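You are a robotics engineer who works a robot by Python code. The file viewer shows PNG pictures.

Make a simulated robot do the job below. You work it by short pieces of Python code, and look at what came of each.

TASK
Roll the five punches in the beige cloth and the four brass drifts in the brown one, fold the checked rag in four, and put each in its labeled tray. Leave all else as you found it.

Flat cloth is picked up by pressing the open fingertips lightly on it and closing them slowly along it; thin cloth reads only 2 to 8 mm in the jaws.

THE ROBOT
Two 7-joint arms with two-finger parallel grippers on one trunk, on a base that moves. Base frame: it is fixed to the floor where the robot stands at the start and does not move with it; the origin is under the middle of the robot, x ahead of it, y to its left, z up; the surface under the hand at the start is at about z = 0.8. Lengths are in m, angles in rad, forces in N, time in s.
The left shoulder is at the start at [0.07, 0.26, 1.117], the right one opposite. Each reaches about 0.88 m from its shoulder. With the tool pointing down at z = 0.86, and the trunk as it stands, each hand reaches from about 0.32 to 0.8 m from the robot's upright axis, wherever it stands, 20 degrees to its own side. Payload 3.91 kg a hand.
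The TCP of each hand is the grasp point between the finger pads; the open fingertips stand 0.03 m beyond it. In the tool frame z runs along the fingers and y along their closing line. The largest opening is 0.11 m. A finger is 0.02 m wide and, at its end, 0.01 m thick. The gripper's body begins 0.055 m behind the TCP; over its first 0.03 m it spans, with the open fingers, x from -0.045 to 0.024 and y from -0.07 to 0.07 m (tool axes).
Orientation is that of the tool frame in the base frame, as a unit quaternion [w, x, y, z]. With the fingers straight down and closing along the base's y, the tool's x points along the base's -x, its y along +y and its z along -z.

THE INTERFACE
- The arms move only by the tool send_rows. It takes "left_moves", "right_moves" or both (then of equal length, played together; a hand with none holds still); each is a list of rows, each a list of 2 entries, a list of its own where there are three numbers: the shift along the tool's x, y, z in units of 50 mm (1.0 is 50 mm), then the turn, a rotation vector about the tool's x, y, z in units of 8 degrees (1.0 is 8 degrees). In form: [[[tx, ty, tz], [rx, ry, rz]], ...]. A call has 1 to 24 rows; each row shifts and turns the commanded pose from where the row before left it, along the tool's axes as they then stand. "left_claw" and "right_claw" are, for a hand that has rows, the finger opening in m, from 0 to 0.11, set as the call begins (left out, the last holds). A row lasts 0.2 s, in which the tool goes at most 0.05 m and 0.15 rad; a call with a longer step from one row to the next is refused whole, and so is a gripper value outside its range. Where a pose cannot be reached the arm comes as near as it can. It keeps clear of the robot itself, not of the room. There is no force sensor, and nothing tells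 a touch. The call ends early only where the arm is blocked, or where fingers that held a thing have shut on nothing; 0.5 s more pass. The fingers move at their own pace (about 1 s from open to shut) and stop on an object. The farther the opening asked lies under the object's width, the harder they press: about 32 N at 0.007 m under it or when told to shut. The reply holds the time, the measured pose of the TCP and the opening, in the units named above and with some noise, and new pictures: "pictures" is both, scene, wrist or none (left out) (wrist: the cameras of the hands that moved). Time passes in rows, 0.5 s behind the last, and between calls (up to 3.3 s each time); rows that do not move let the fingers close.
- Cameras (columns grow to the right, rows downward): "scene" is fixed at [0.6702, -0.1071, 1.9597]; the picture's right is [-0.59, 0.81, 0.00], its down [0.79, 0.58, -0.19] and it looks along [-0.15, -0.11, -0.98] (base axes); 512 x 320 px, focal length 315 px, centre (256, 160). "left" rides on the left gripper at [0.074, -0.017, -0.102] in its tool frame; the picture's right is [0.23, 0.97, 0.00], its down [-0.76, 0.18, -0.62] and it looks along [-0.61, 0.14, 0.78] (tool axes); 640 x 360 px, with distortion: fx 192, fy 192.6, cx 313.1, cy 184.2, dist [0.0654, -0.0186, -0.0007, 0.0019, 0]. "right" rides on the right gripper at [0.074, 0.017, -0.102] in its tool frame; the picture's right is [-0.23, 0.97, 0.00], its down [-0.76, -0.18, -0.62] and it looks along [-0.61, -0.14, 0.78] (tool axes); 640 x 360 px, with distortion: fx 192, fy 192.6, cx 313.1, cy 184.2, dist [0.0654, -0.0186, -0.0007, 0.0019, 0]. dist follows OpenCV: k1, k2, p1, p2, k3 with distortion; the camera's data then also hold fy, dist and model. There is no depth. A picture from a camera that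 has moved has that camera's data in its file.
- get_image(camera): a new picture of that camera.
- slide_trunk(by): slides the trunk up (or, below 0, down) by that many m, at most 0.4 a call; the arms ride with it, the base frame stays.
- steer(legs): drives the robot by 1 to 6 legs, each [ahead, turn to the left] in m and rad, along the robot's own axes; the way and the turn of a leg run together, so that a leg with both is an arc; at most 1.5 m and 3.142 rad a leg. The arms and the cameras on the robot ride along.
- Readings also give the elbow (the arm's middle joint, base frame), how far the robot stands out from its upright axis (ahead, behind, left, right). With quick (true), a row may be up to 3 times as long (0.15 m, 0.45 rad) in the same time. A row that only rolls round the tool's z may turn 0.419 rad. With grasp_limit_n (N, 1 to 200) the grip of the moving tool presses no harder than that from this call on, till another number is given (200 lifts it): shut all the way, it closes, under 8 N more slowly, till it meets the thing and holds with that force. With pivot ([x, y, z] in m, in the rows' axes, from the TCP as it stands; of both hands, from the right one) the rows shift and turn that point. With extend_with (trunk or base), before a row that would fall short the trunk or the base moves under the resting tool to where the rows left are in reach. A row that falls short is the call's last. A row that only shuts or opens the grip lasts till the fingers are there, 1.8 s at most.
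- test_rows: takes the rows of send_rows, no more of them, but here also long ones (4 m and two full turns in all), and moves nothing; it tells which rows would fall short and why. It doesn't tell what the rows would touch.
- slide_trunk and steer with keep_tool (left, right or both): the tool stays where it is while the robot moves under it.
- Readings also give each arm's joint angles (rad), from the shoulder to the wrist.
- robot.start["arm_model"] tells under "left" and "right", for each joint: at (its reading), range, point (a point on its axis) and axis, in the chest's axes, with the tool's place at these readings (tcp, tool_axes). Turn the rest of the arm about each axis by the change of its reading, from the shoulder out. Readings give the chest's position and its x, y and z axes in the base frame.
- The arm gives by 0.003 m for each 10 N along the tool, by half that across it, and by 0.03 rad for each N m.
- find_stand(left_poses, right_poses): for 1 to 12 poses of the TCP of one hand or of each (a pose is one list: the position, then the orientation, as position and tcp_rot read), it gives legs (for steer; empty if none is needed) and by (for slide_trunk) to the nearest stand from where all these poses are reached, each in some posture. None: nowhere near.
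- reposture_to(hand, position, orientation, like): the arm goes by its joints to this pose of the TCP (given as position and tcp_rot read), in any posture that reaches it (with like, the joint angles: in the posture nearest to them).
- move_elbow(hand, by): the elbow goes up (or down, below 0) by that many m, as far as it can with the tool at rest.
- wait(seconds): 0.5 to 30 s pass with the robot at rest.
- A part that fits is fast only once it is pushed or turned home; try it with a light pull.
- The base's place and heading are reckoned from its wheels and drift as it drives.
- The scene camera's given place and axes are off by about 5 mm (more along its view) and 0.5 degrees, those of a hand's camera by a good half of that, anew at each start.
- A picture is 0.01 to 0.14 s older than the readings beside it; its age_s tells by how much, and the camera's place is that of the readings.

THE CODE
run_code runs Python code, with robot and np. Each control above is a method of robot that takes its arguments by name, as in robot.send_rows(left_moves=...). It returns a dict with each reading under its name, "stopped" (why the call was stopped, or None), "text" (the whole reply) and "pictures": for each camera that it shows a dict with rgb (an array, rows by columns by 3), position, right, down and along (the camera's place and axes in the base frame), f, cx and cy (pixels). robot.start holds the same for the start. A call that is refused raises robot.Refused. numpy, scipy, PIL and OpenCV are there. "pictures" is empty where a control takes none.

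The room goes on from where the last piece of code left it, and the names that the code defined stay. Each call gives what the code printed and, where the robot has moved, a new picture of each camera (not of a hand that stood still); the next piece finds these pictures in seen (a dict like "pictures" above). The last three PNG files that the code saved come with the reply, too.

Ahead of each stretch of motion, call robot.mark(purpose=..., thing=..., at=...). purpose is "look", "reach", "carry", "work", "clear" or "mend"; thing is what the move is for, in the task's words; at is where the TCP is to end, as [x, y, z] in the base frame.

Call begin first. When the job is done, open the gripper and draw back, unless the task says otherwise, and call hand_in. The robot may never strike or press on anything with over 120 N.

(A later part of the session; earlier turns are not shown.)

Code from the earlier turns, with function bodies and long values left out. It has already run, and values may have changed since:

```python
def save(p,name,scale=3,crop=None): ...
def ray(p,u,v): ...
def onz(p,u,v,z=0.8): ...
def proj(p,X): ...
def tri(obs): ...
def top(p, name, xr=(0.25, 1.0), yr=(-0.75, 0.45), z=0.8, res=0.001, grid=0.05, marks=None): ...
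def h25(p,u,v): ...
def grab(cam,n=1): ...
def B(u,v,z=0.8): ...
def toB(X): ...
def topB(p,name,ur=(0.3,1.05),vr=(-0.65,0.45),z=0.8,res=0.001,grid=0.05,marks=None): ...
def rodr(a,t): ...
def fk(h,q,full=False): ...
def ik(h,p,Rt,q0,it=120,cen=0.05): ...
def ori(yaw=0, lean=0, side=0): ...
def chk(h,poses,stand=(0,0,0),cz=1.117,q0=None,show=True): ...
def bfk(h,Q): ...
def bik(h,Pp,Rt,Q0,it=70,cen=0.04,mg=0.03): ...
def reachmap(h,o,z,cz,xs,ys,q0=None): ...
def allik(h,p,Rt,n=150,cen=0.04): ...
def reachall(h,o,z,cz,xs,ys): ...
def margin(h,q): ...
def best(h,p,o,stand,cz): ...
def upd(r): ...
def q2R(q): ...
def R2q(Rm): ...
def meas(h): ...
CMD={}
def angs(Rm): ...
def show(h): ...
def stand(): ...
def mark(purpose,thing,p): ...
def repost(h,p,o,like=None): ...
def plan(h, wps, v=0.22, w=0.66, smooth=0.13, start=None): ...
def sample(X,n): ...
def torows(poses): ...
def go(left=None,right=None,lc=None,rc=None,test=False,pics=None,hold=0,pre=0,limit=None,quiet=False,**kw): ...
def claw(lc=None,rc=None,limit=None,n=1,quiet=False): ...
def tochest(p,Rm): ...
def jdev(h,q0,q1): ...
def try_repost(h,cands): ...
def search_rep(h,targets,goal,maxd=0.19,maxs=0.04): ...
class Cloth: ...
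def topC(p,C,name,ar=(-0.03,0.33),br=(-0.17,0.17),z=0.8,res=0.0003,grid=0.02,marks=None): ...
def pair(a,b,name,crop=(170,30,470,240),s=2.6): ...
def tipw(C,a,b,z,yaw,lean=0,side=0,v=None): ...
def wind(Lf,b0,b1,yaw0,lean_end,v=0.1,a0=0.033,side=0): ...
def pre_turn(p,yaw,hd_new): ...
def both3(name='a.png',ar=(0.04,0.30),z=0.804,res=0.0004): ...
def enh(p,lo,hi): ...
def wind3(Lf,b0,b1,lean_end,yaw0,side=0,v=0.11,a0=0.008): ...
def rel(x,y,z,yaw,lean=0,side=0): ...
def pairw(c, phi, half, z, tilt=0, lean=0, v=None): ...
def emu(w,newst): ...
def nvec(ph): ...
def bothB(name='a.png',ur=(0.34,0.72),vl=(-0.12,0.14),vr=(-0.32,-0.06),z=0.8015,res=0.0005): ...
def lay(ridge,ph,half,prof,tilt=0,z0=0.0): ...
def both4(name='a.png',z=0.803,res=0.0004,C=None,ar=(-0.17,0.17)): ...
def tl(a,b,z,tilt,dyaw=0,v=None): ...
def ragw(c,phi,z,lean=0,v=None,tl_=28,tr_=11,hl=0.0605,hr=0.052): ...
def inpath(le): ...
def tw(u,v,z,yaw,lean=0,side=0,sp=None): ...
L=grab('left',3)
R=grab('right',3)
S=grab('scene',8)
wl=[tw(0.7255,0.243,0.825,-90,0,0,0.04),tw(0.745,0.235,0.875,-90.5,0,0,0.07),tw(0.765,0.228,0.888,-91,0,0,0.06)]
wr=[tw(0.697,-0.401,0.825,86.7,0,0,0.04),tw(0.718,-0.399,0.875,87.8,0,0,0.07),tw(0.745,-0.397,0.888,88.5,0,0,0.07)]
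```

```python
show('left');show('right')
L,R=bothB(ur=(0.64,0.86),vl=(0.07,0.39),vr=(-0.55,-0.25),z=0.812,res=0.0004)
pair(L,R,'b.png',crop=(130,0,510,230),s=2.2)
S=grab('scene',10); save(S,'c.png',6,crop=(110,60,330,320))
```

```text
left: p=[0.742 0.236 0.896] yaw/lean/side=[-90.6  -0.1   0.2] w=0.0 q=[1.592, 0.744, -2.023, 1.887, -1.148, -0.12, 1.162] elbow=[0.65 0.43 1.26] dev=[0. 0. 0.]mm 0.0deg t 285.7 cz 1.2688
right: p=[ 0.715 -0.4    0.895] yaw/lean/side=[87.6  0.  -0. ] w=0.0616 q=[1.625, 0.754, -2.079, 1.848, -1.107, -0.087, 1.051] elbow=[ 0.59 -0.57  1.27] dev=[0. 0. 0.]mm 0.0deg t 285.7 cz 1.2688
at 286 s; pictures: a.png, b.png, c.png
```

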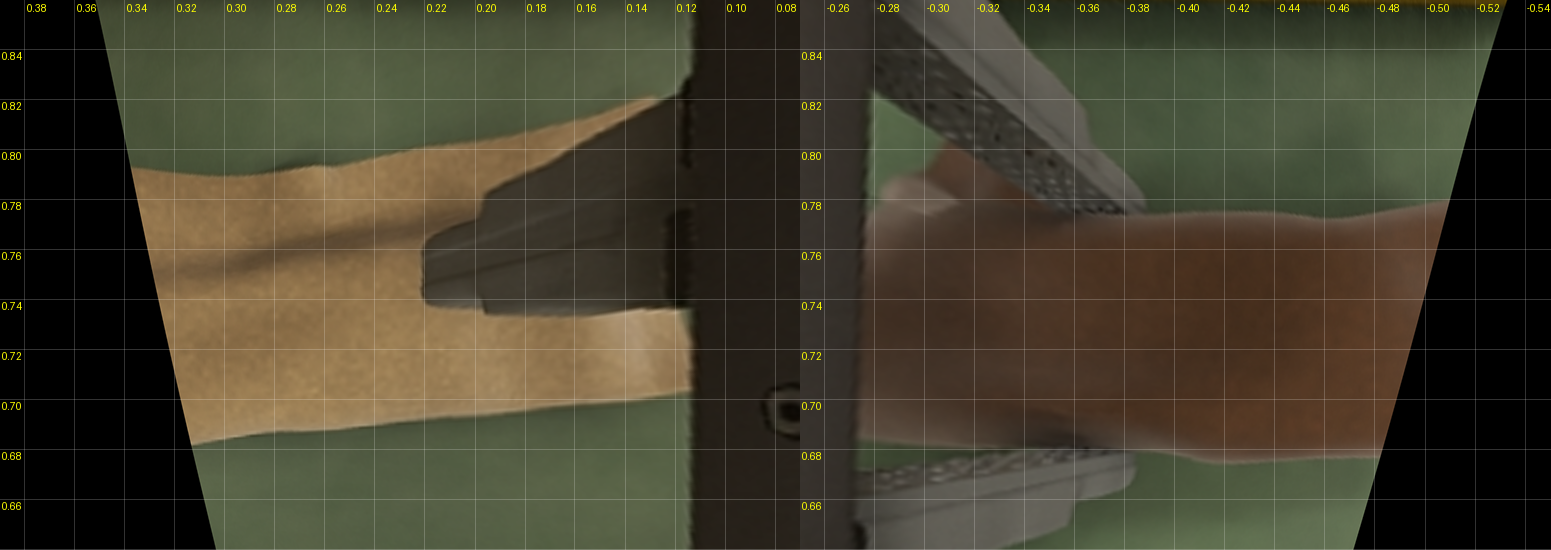

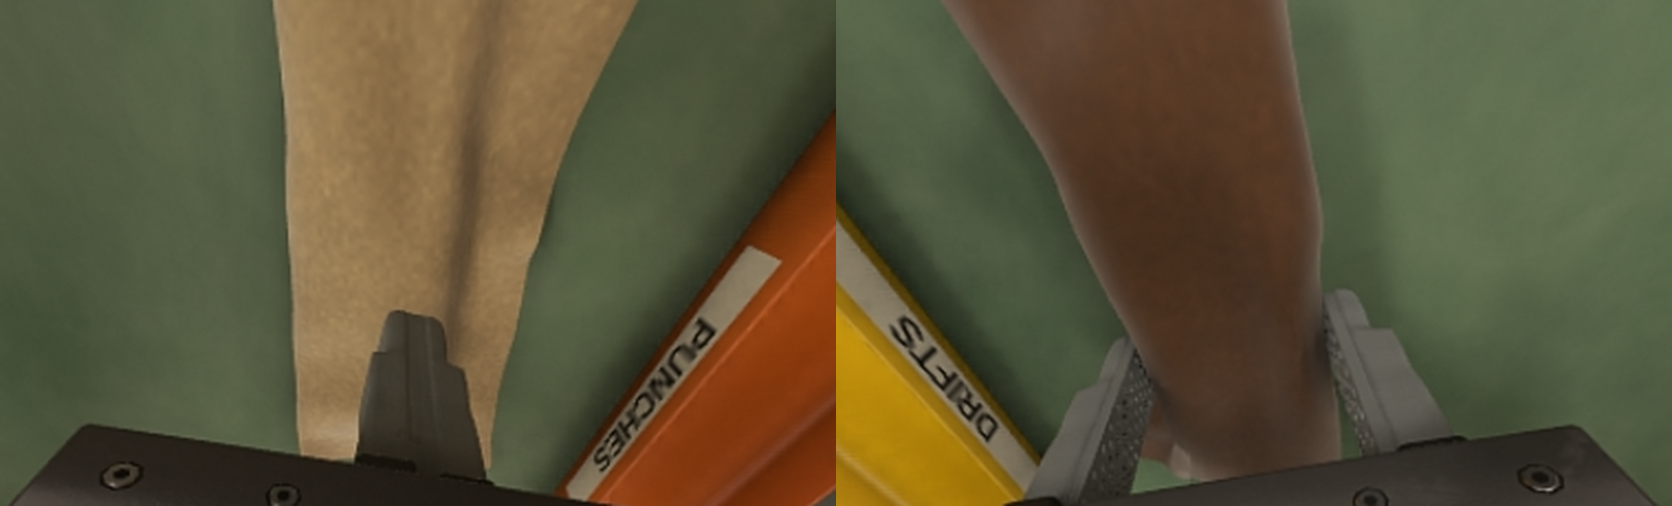

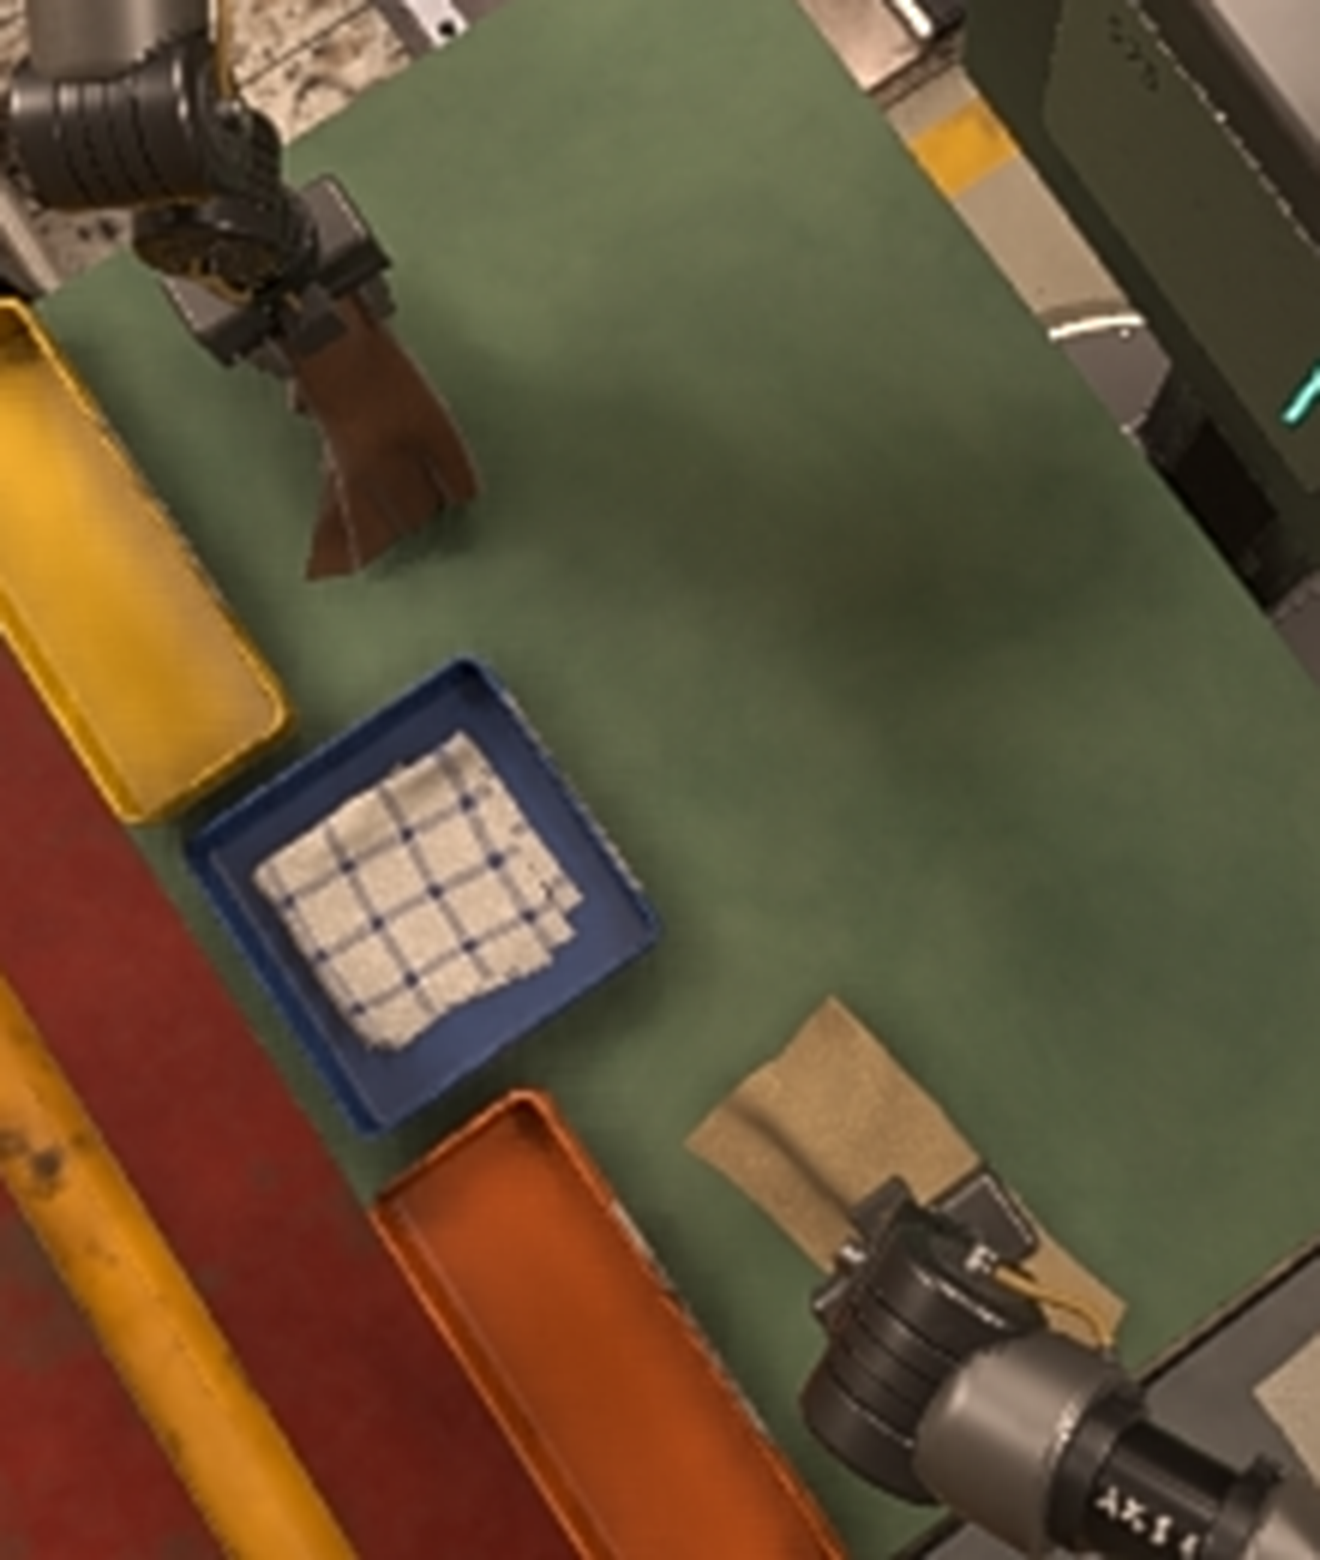

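```python
wr=[tw(0.745,-0.397,0.892,88.5,0,0,0.08),tw(0.785,-0.395,0.892,88.5,0,0,0.08)]
mark('carry','brown roll of drifts',wr[-1][0])
go(right=wr)
R=grab('right',4); save(R,'a.png',4,crop=(130,0,450,240))
S=grab('scene',12); save(enh(S,0,170),'c.png',12,crop=(110,80,210,180))
```

```text
right: p=[ 0.785 -0.394  0.922] yaw/lean/side=[88.   0.2 -0.1] w=0.0616 q=[1.658, 0.635, -2.044, 1.583, -1.152, 0.066, 0.922] elbow=[ 0.62 -0.53  1.28] dev=[-0.3  0.6  0.1]mm 0.5deg t 288.4 cz 1.2687
at 289 s; pictures: scene, right, a.png, c.png
```

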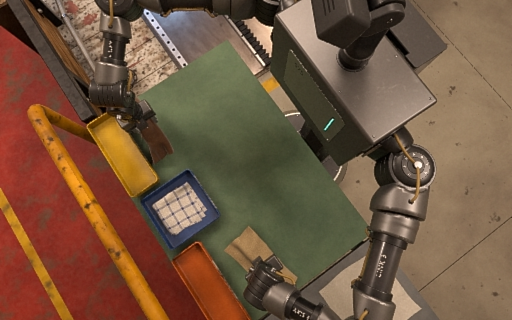

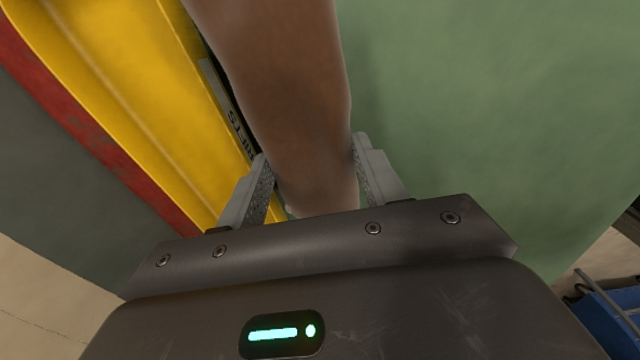

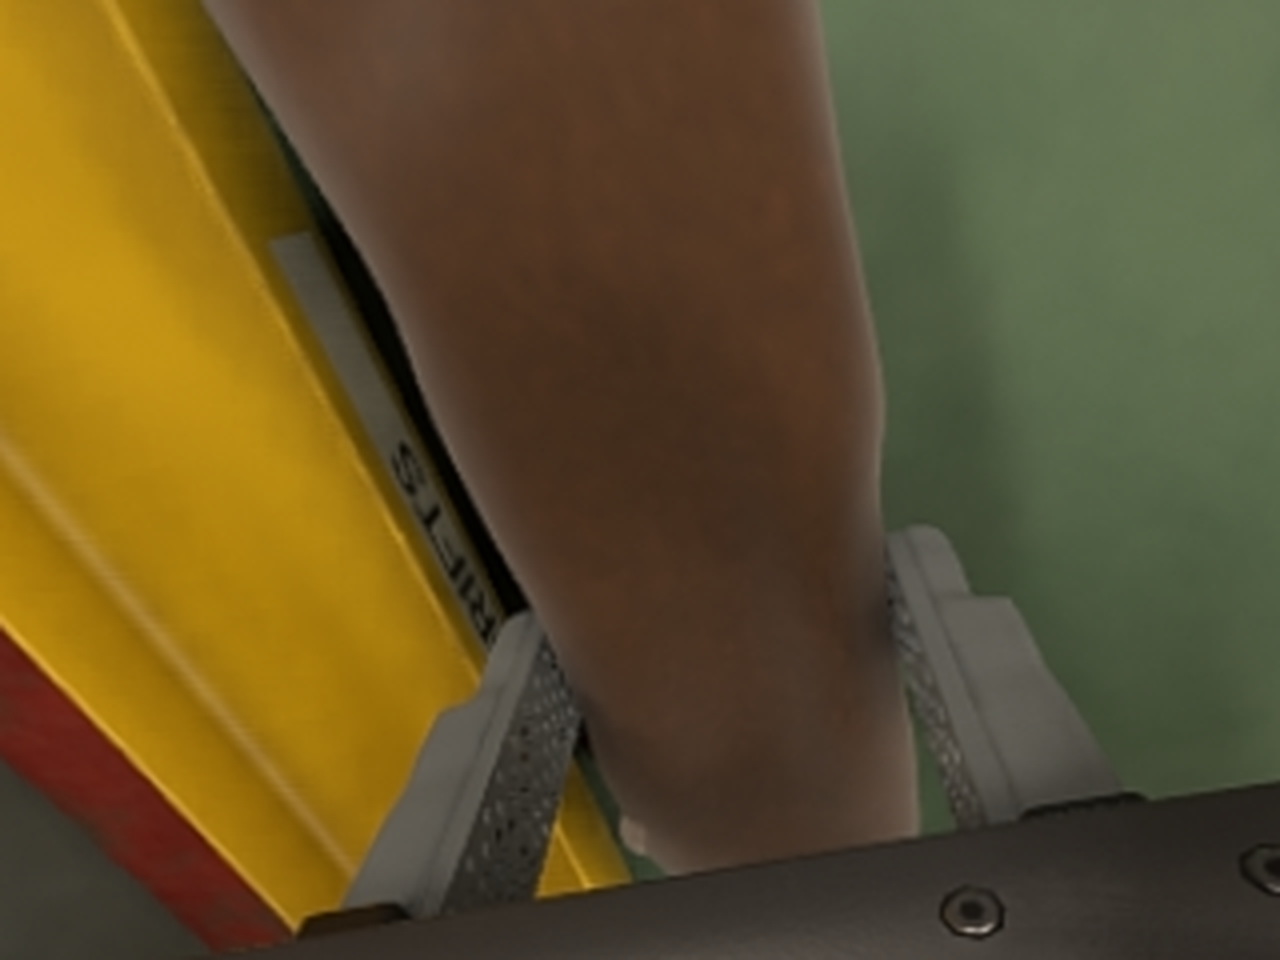

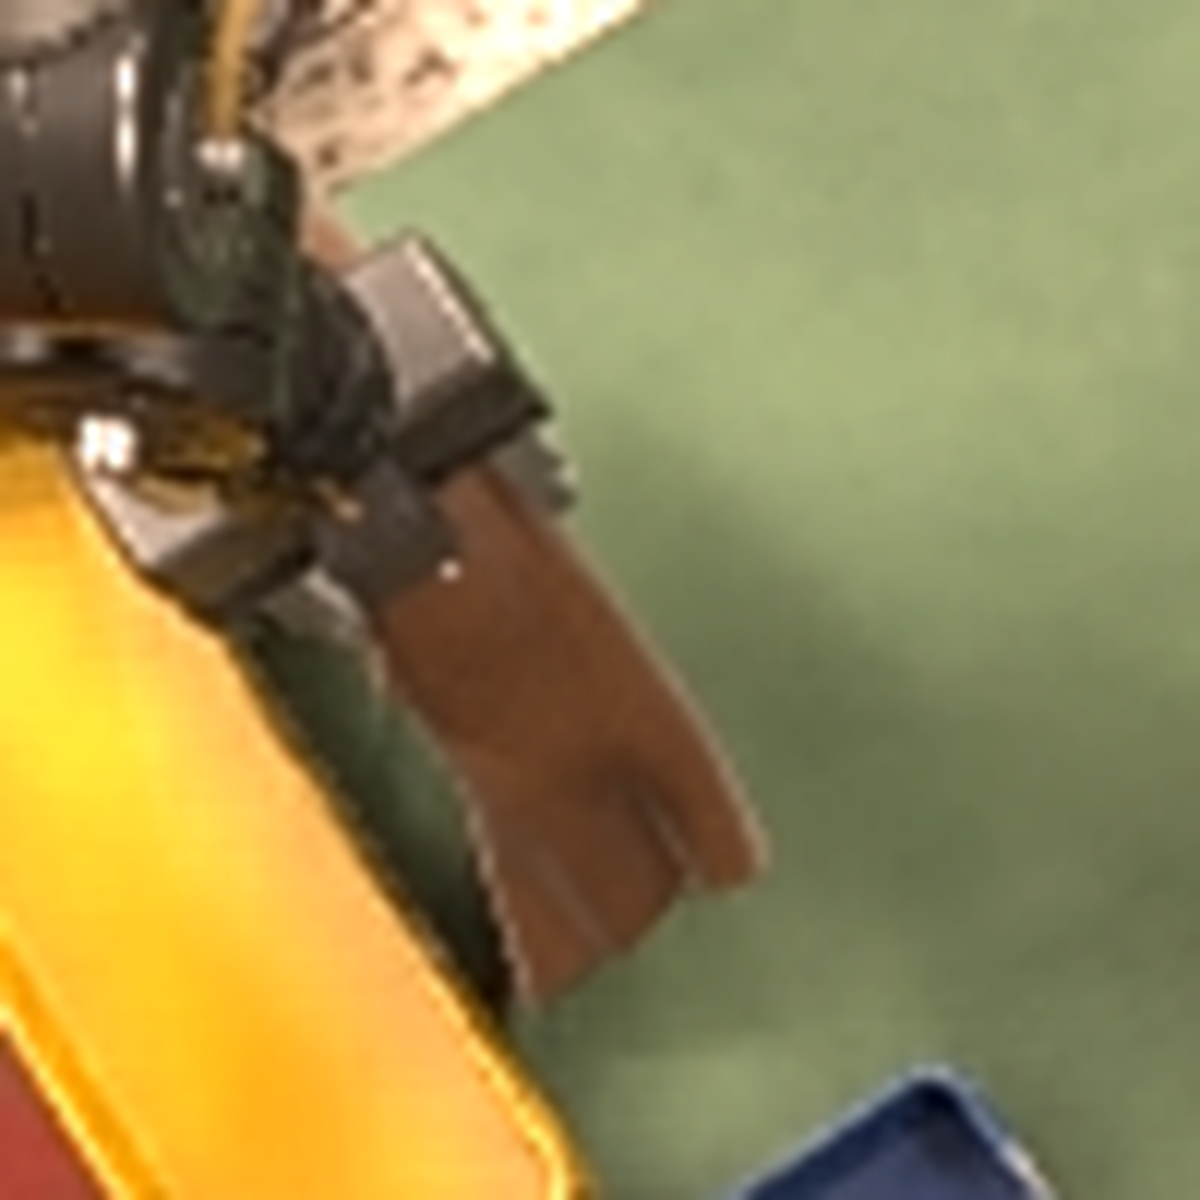

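```python
wr=[tw(0.812,-0.395,0.868,88.5,0,0,0.08),tw(0.84,-0.395,0.853,88.5,0,0,0.08),tw(0.88,-0.395,0.851,88.5,0,0,0.07),tw(0.928,-0.395,0.851,88.5,0,0,0.06)]
go(right=wr,test=True)
go(right=wr+[tw(0.928,-0.395,0.812,88.5,0,0,0.06)],test=True)
```

```text
test 13 rows: every row is in reach
test 16 rows: every row is in reach
at 289 s; pictures: scene
```

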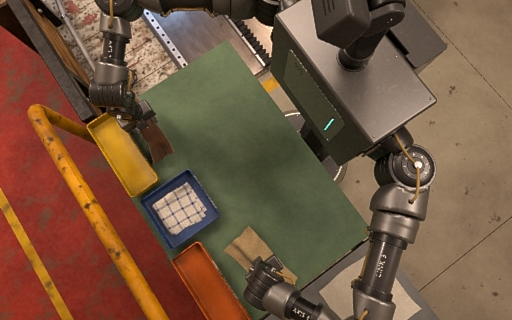

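```python
mark('carry','brown roll of drifts',tw(0.928,-0.395,0.812,88.5)[0])
go(right=wr)
R=grab('right',4); save(R,'b.png',3,crop=(80,0,540,250))
topB(R,'a.png',ur=(0.84,1.02),vr=(-0.52,-0.26),z=0.838,res=0.0003,grid=0.01)
S=grab('scene',12); save(enh(S,0,200),'c.png',9,crop=(75,90,195,210))
```

```text
right: p=[ 0.928 -0.395  0.881] yaw/lean/side=[88.2  0.  -0.3] w=0.0616 q=[1.459, 0.11, -2.429, 0.41, -1.009, 0.707, 0.539] elbow=[ 0.68 -0.35  1.2 ] dev=[ 0.1 -0.1  0. ]mm 0.4deg t 292.1 cz 1.2701
at 292 s; pictures: scene, right, b.png, a.png, c.png
```

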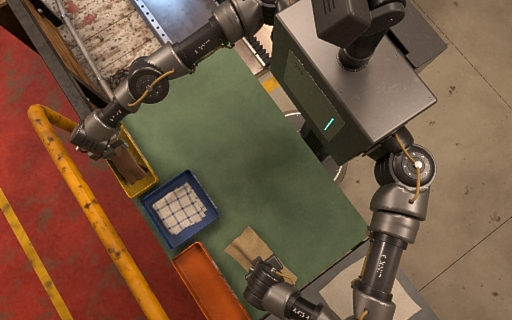

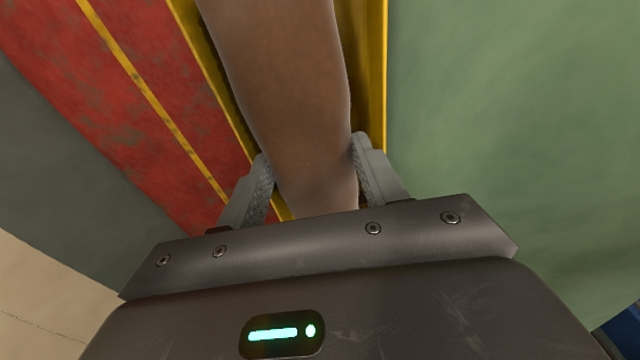

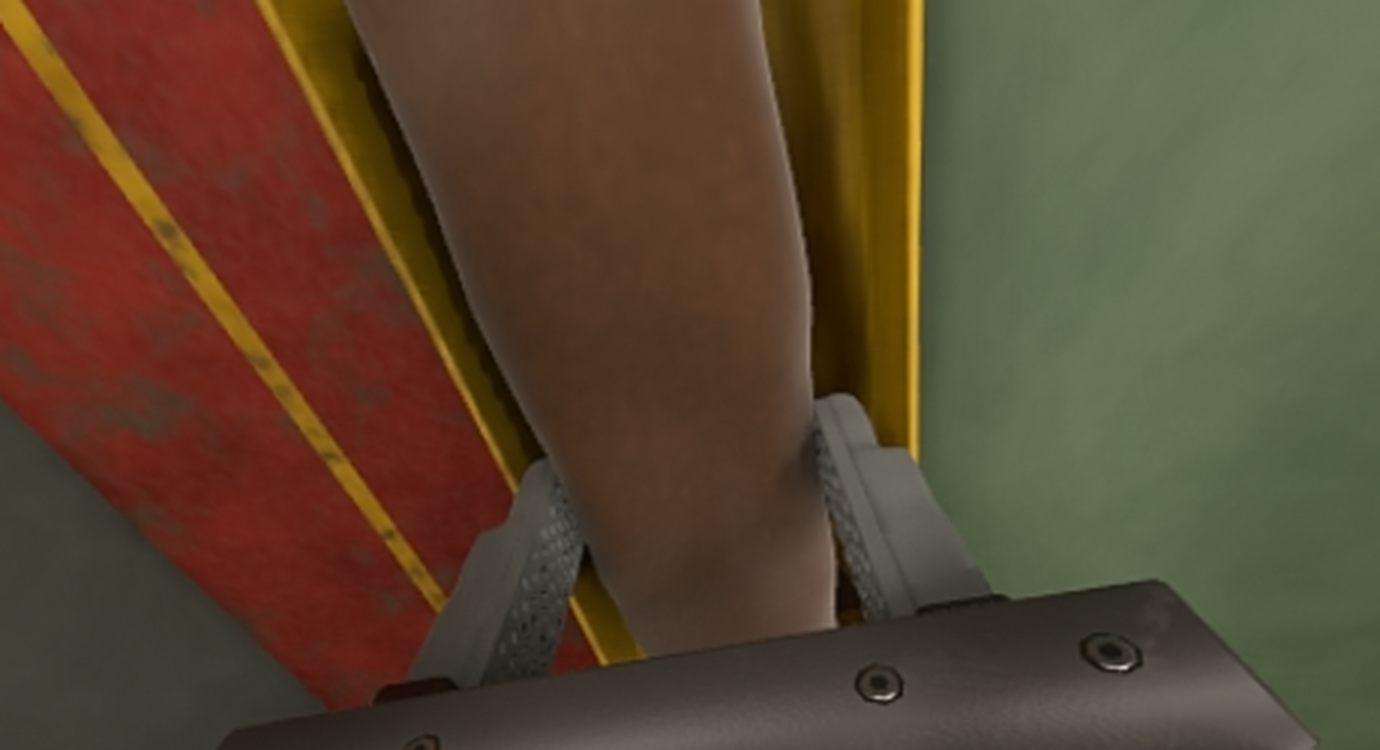

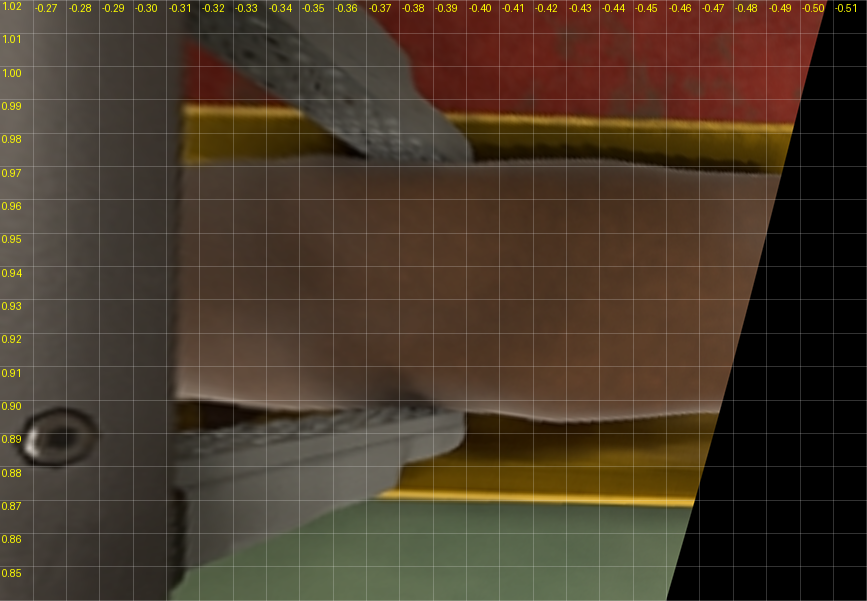

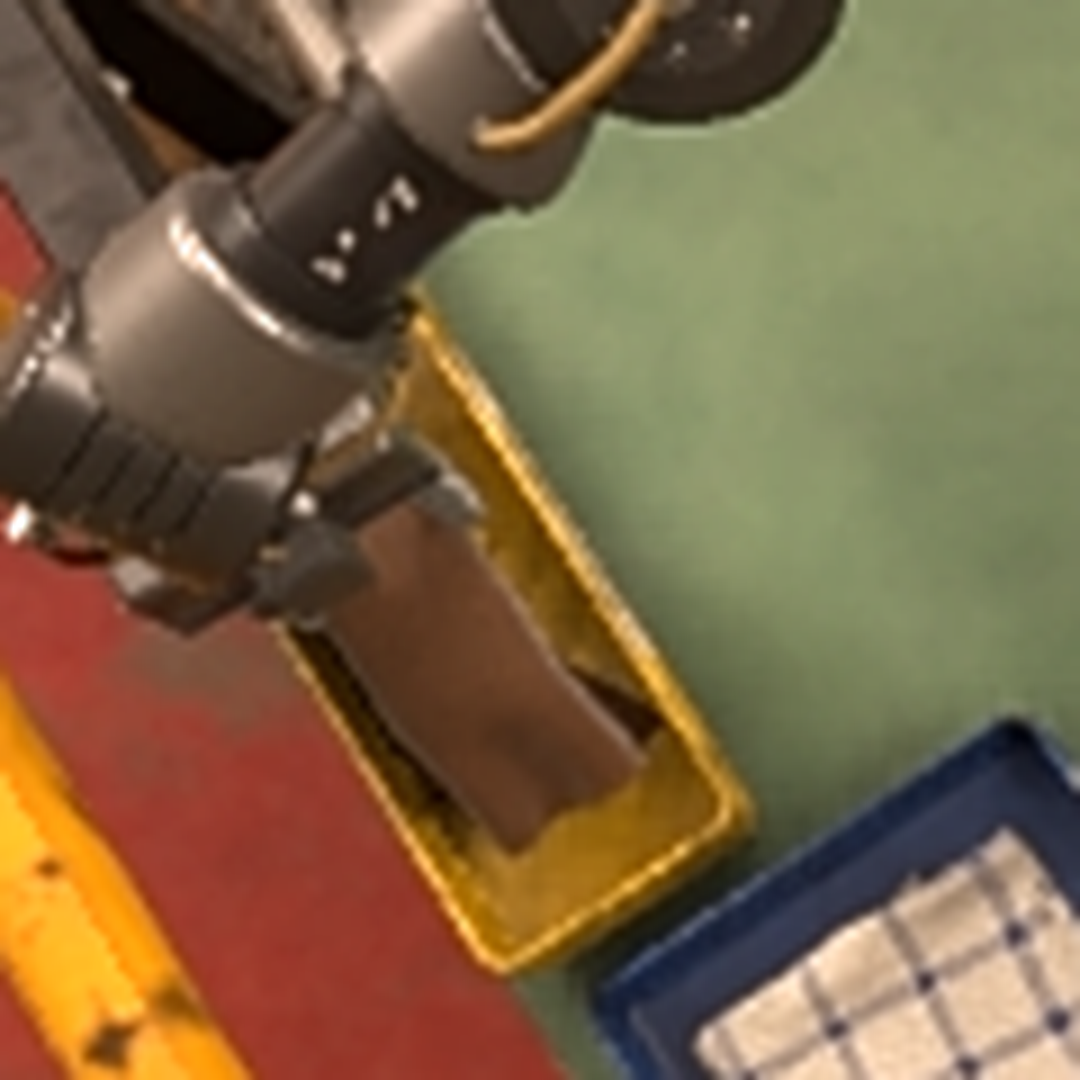

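```python
go(right=[tw(0.928,-0.395,0.8105,88.5,0,0,0.04)])
R=grab('right',4); save(R,'b.png',3,crop=(80,0,540,250))
S=grab('scene',12); save(enh(S,0,200),'c.png',9,crop=(75,90,195,210))
```

```text
right: p=[ 0.927 -0.394  0.843] yaw/lean/side=[88.5 -0.2  0.4] w=0.0616 q=[1.361, 0.068, -2.55, 0.29, -0.88, 0.817, 0.614] elbow=[ 0.67 -0.34  1.16] dev=[-1.4  1.4  2.2]mm 0.5deg t 294.0 cz 1.2678
at 294 s; pictures: scene, right, b.png, c.png
```

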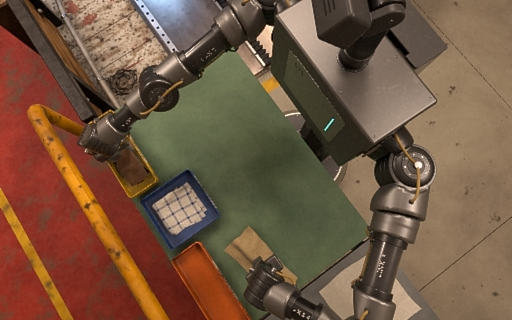

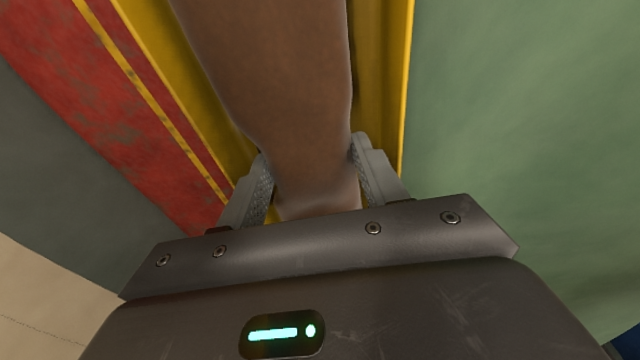

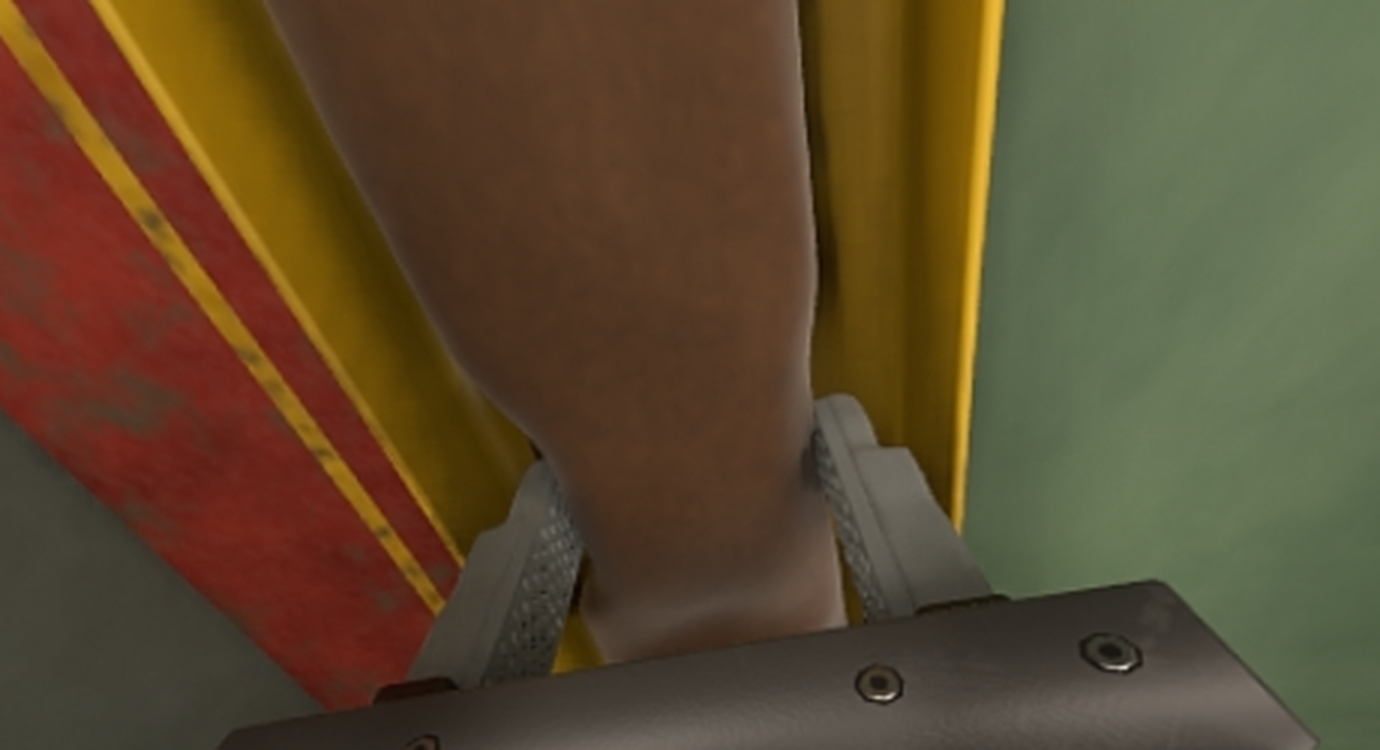

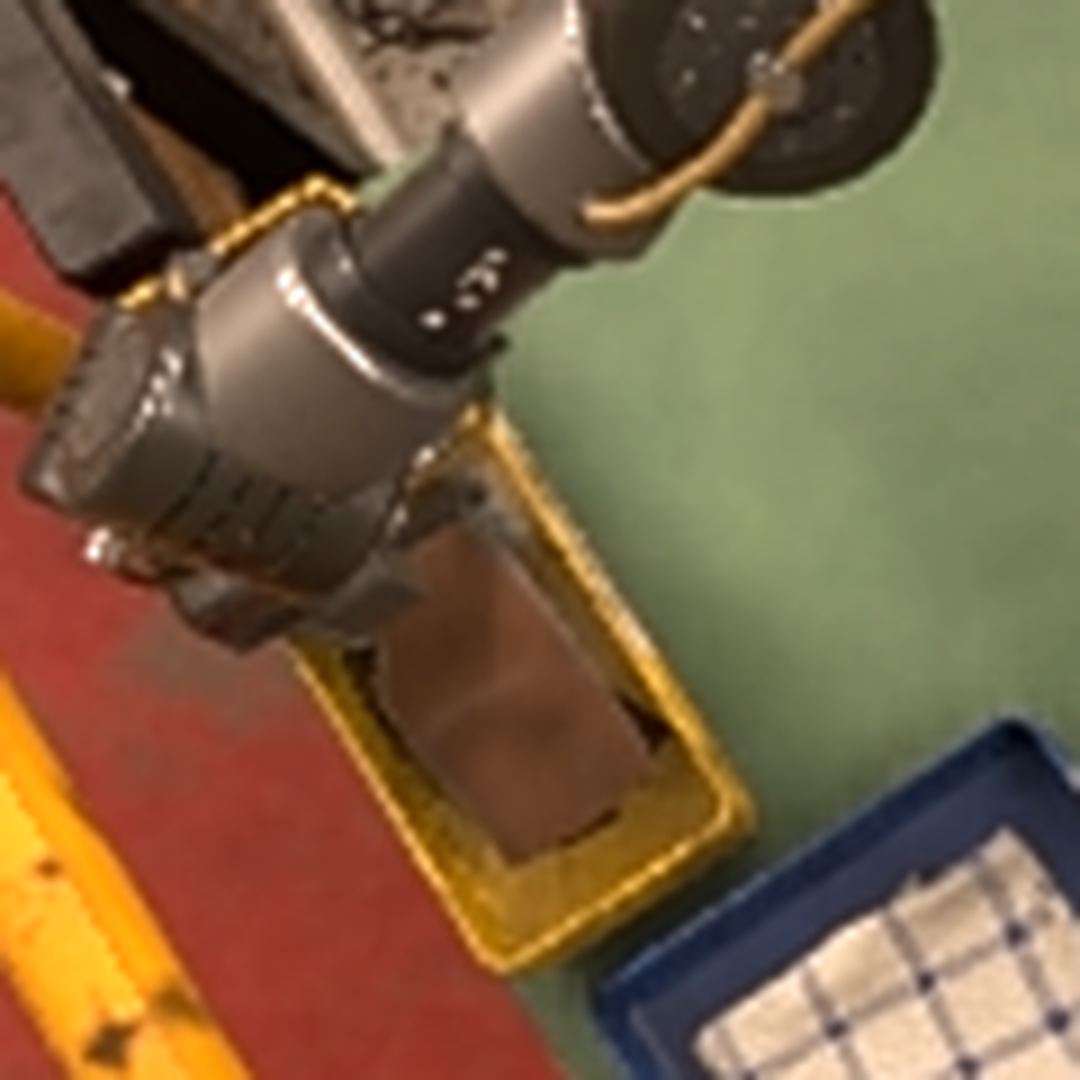

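```python
st,cz=stand(); print(st,cz)
for hd in (18,24,30):
  for le in (-10,-20):
    ns=(st[0],st[1],hd)
    seq=[pairw((0.73,0.238),4,0.108,0.88),pairw((0.73,0.238),4,0.108,0.80),pairw((0.76,0.23),2,0.103,0.89),pairw((0.91,0.205),-1,0.103,0.88,0,le),pairw((0.945,0.205),-1,0.103,0.81,0,le)]
    print(hd,le); go(left=[emu(s[0],ns) for s in seq],right=[tw(0.928,-0.395,0.87,88.5),tw(0.8,-0.3,0.9,88)]+[emu(s[1],ns) for s in seq],test=True)
```

```text
(np.float64(0.25433634440587743), np.float64(-0.04753213559535195), np.float64(-3.1917670967341767)) 1.2678
18 -10
test 22 rows: left hand would fall short: row 19, 20, 21, 22 (row 19: joint 3 at its end (1 is at the shoulder); short by 0.012 m and 0.0 rad; the last pose is in reach with the trunk moved by -0.1 m; with extend_with the robot looks for a place from which the rows are in reach)
right hand would fall short: row 22 (row 22: joint 3 at its end (1 is at the shoulder); short by 0.015 m and 0.0 rad; another posture of the arm reaches the last pose; with extend_with the robot looks for a place from which the rows are in reach)
18 -20
test 22 rows: left hand would fall short: row 22 (row 22: joint 3 at its end (1 is at the shoulder); short by 0.004 m and 0.0 rad; another posture of the arm reaches the last pose; with extend_with the robot looks for a place from which the rows are in reach)
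24 -10
test 21 rows: left hand would fall short: row 17, 18, 19, 20, 21 (row 17: joint 3 at its end (1 is at the shoulder); short by 0.013 m and 0.017 rad; no clear posture reaches the last pose from here; it does with the base 0.1 m ahead and 0.0 to the left and the trunk moved by -0.15; with extend_with the robot looks for a place from which the rows are in reach)
24 -20
test 20 rows: left hand would fall short: row 18, 19, 20 (row 18: joint 3 at its end (1 is at the shoulder); short by 0.01 m and 0.0 rad; the last pose is in reach with the trunk moved by -0.1 m; with extend_with the robot looks for a place from which the rows are in reach)
30 -10
test 20 rows: left hand would fall short: row 15, 16, 17, 18, 19, 20 (row 15: joint 3 at its end (1 is at the shoulder); short by 0.004 m and 0.0 rad; no clear posture reaches the last pose from here; it does with the base 0.1 m ahead and 0.0 to the left and the trunk moved by -0.3; with extend_with the robot looks for a place from which the rows are in reach)
30 -20
test 20 rows: left hand would fall short: row 17, 18, 19, 20 (row 17: joint 3 at its end (1 is at the shoulder); short by 0.017 m and 0.035 rad; no clear posture reaches the last pose from here; it does with the base 0.1 m ahead and 0.0 to the left and the trunk moved by -0.15; with extend_with the robot looks for a place from which the rows are in reach)
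at 294 s; pictures: scene
```

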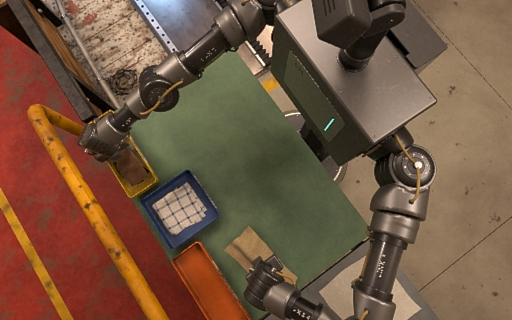

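```python
mark('clear','brown roll of drifts',tw(0.92,-0.395,0.88,88.5)[0])
go(right=[tw(0.928,-0.395,0.83,88.5,0,0,0.05),tw(0.927,-0.395,0.875,88.5,-3,0,0.1)],rc=0.070,limit=200,pre=2)
R=grab('right',4); save(R,'b.png',3,crop=(80,0,540,250))
HD=16
def pre(w,hd=HD): return emu(w,(stand()[0][0],stand()[0][1],hd))
fl=pre(tw(0.725,0.375,0.965,-87,0,-15)); fr=pre(tw(0.735,0.075,0.965,93,0,18))
print(fl[0],fr[0])
wl=[fl+(0.08,)]; wr=[tw(0.88,-0.36,0.925,85,-8,3,0.2),fr+(0.25,)]
go(left=wl,right=wr,test=True)
```

```text
right: p=[ 0.925 -0.395  0.906] yaw/lean/side=[88.5 -3.1 -0. ] w=0.0703 q=[1.51, 0.248, -2.063, 0.606, -1.162, 0.353, 0.431] elbow=[ 0.68 -0.4   1.23] dev=[-0.5 -0.1  0.7]mm 0.1deg t 296.4 cz 1.2687
[0.84  0.204 0.994] [ 0.746 -0.099  0.994]
test 11 rows: every row is in reach
at 296 s; pictures: scene, right, b.png
```

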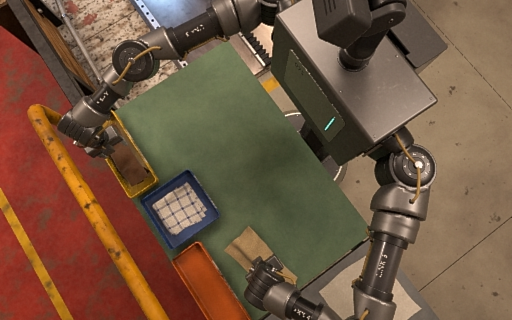

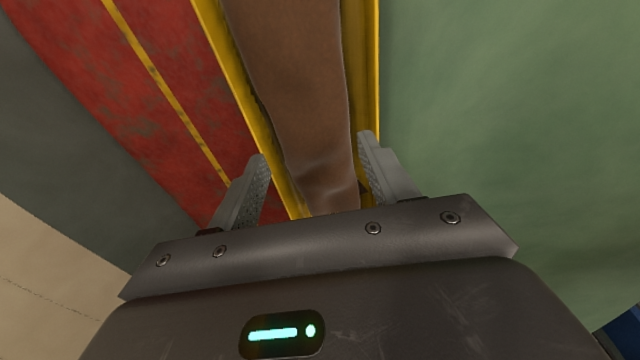

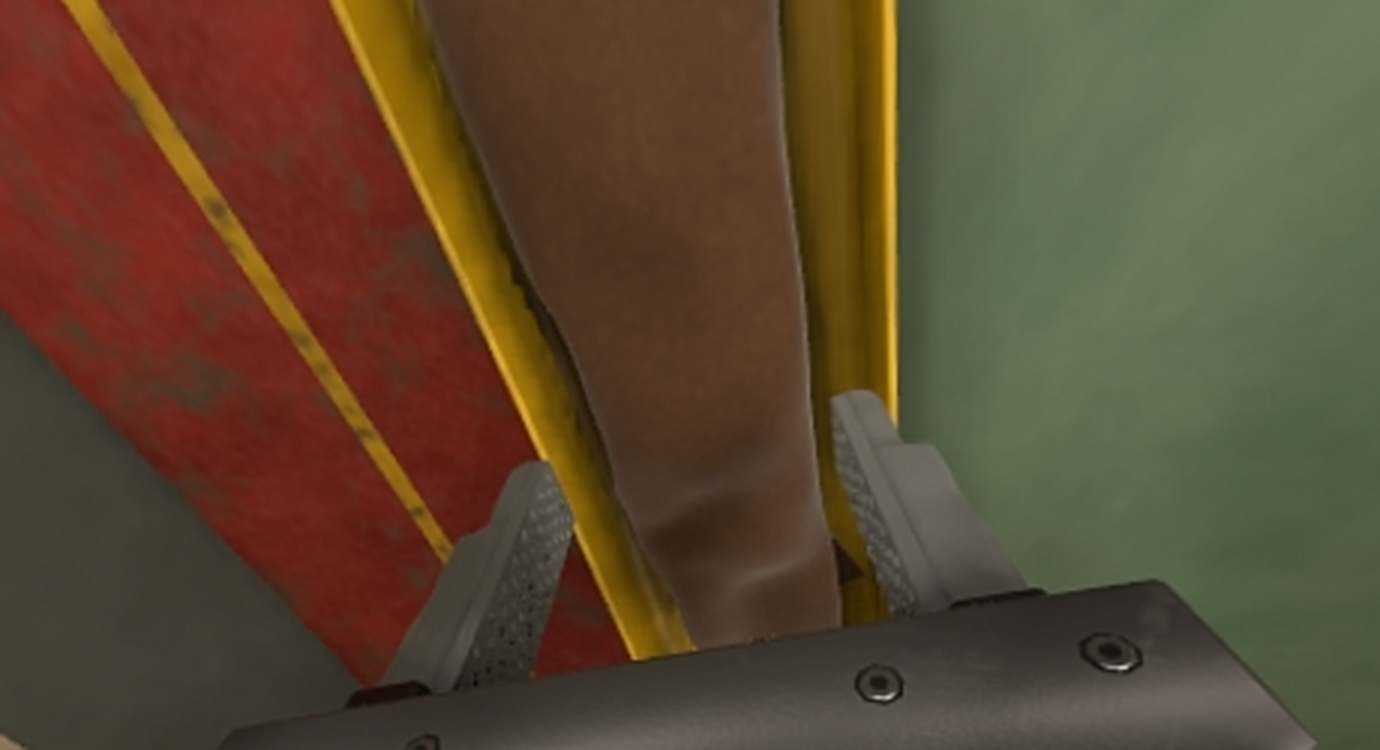

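```python
mark('mend','beige roll of punches',np.array([0.735,0.085,0.9]))
go(left=wl,right=wr,lc=0.095,rc=0.095)
st,cz=stand()
r=upd(robot.steer(legs=[[0,float(np.radians(HD-st[2]))]]))
r=upd(robot.slide_trunk(by=-0.10))
for h in ('left','right'): CMD[h]=meas(h); show(h)
print(stand())
L,R=bothB(ur=(0.64,0.86),vl=(0.15,0.40),vr=(0.07,0.32),z=0.808,res=0.0004)
pair(L,R,'b.png',crop=(150,20,490,230),s=2.5)
S=grab('scene',8); topB(S,'c.png',res=0.001)
```

```text
left: p=[0.839 0.204 0.995] yaw/lean/side=[-105.6    4.8  -14.4] w=0.0946 q=[1.726, 0.658, -1.936, 1.477, -1.166, 0.37, 0.625] elbow=[0.66 0.4  1.31] dev=[-1.   0.3  0.5]mm 0.2deg t 299.1 cz 1.2698
right: p=[ 0.745 -0.098  0.994] yaw/lean/side=[74.7 -6.  16.9] w=0.0954 q=[1.546, 0.274, -1.614, 1.822, -1.225, -0.115, 1.751] elbow=[ 0.68 -0.4   1.26] dev=[-0.6  1.  -0. ]mm 0.2deg t 299.1 cz 1.2698
left: p=[0.721 0.386 0.895] yaw/lean/side=[-86.6  -0.3 -15.1] w=0.0946 q=[1.728, 0.66, -1.934, 1.478, -1.169, 0.37, 0.627] elbow=[0.49 0.51 1.21] dev=[0. 0. 0.]mm 0.0deg t 302.7 cz 1.1694
right: p=[0.733 0.069 0.895] yaw/lean/side=[93.4 -0.1 17.9] w=0.0954 q=[1.55, 0.276, -1.613, 1.826, -1.225, -0.112, 1.752] elbow=[ 0.77 -0.24  1.16] dev=[0. 0. 0.]mm 0.0deg t 302.7 cz 1.1694
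((np.float64(0.2535754991928413), np.float64(-0.047779349190851916), np.float64(16.355404916881245)), np.float64(1.1694))
at 303 s; pictures: scene, right, left, a.png, b.png, c.png
```

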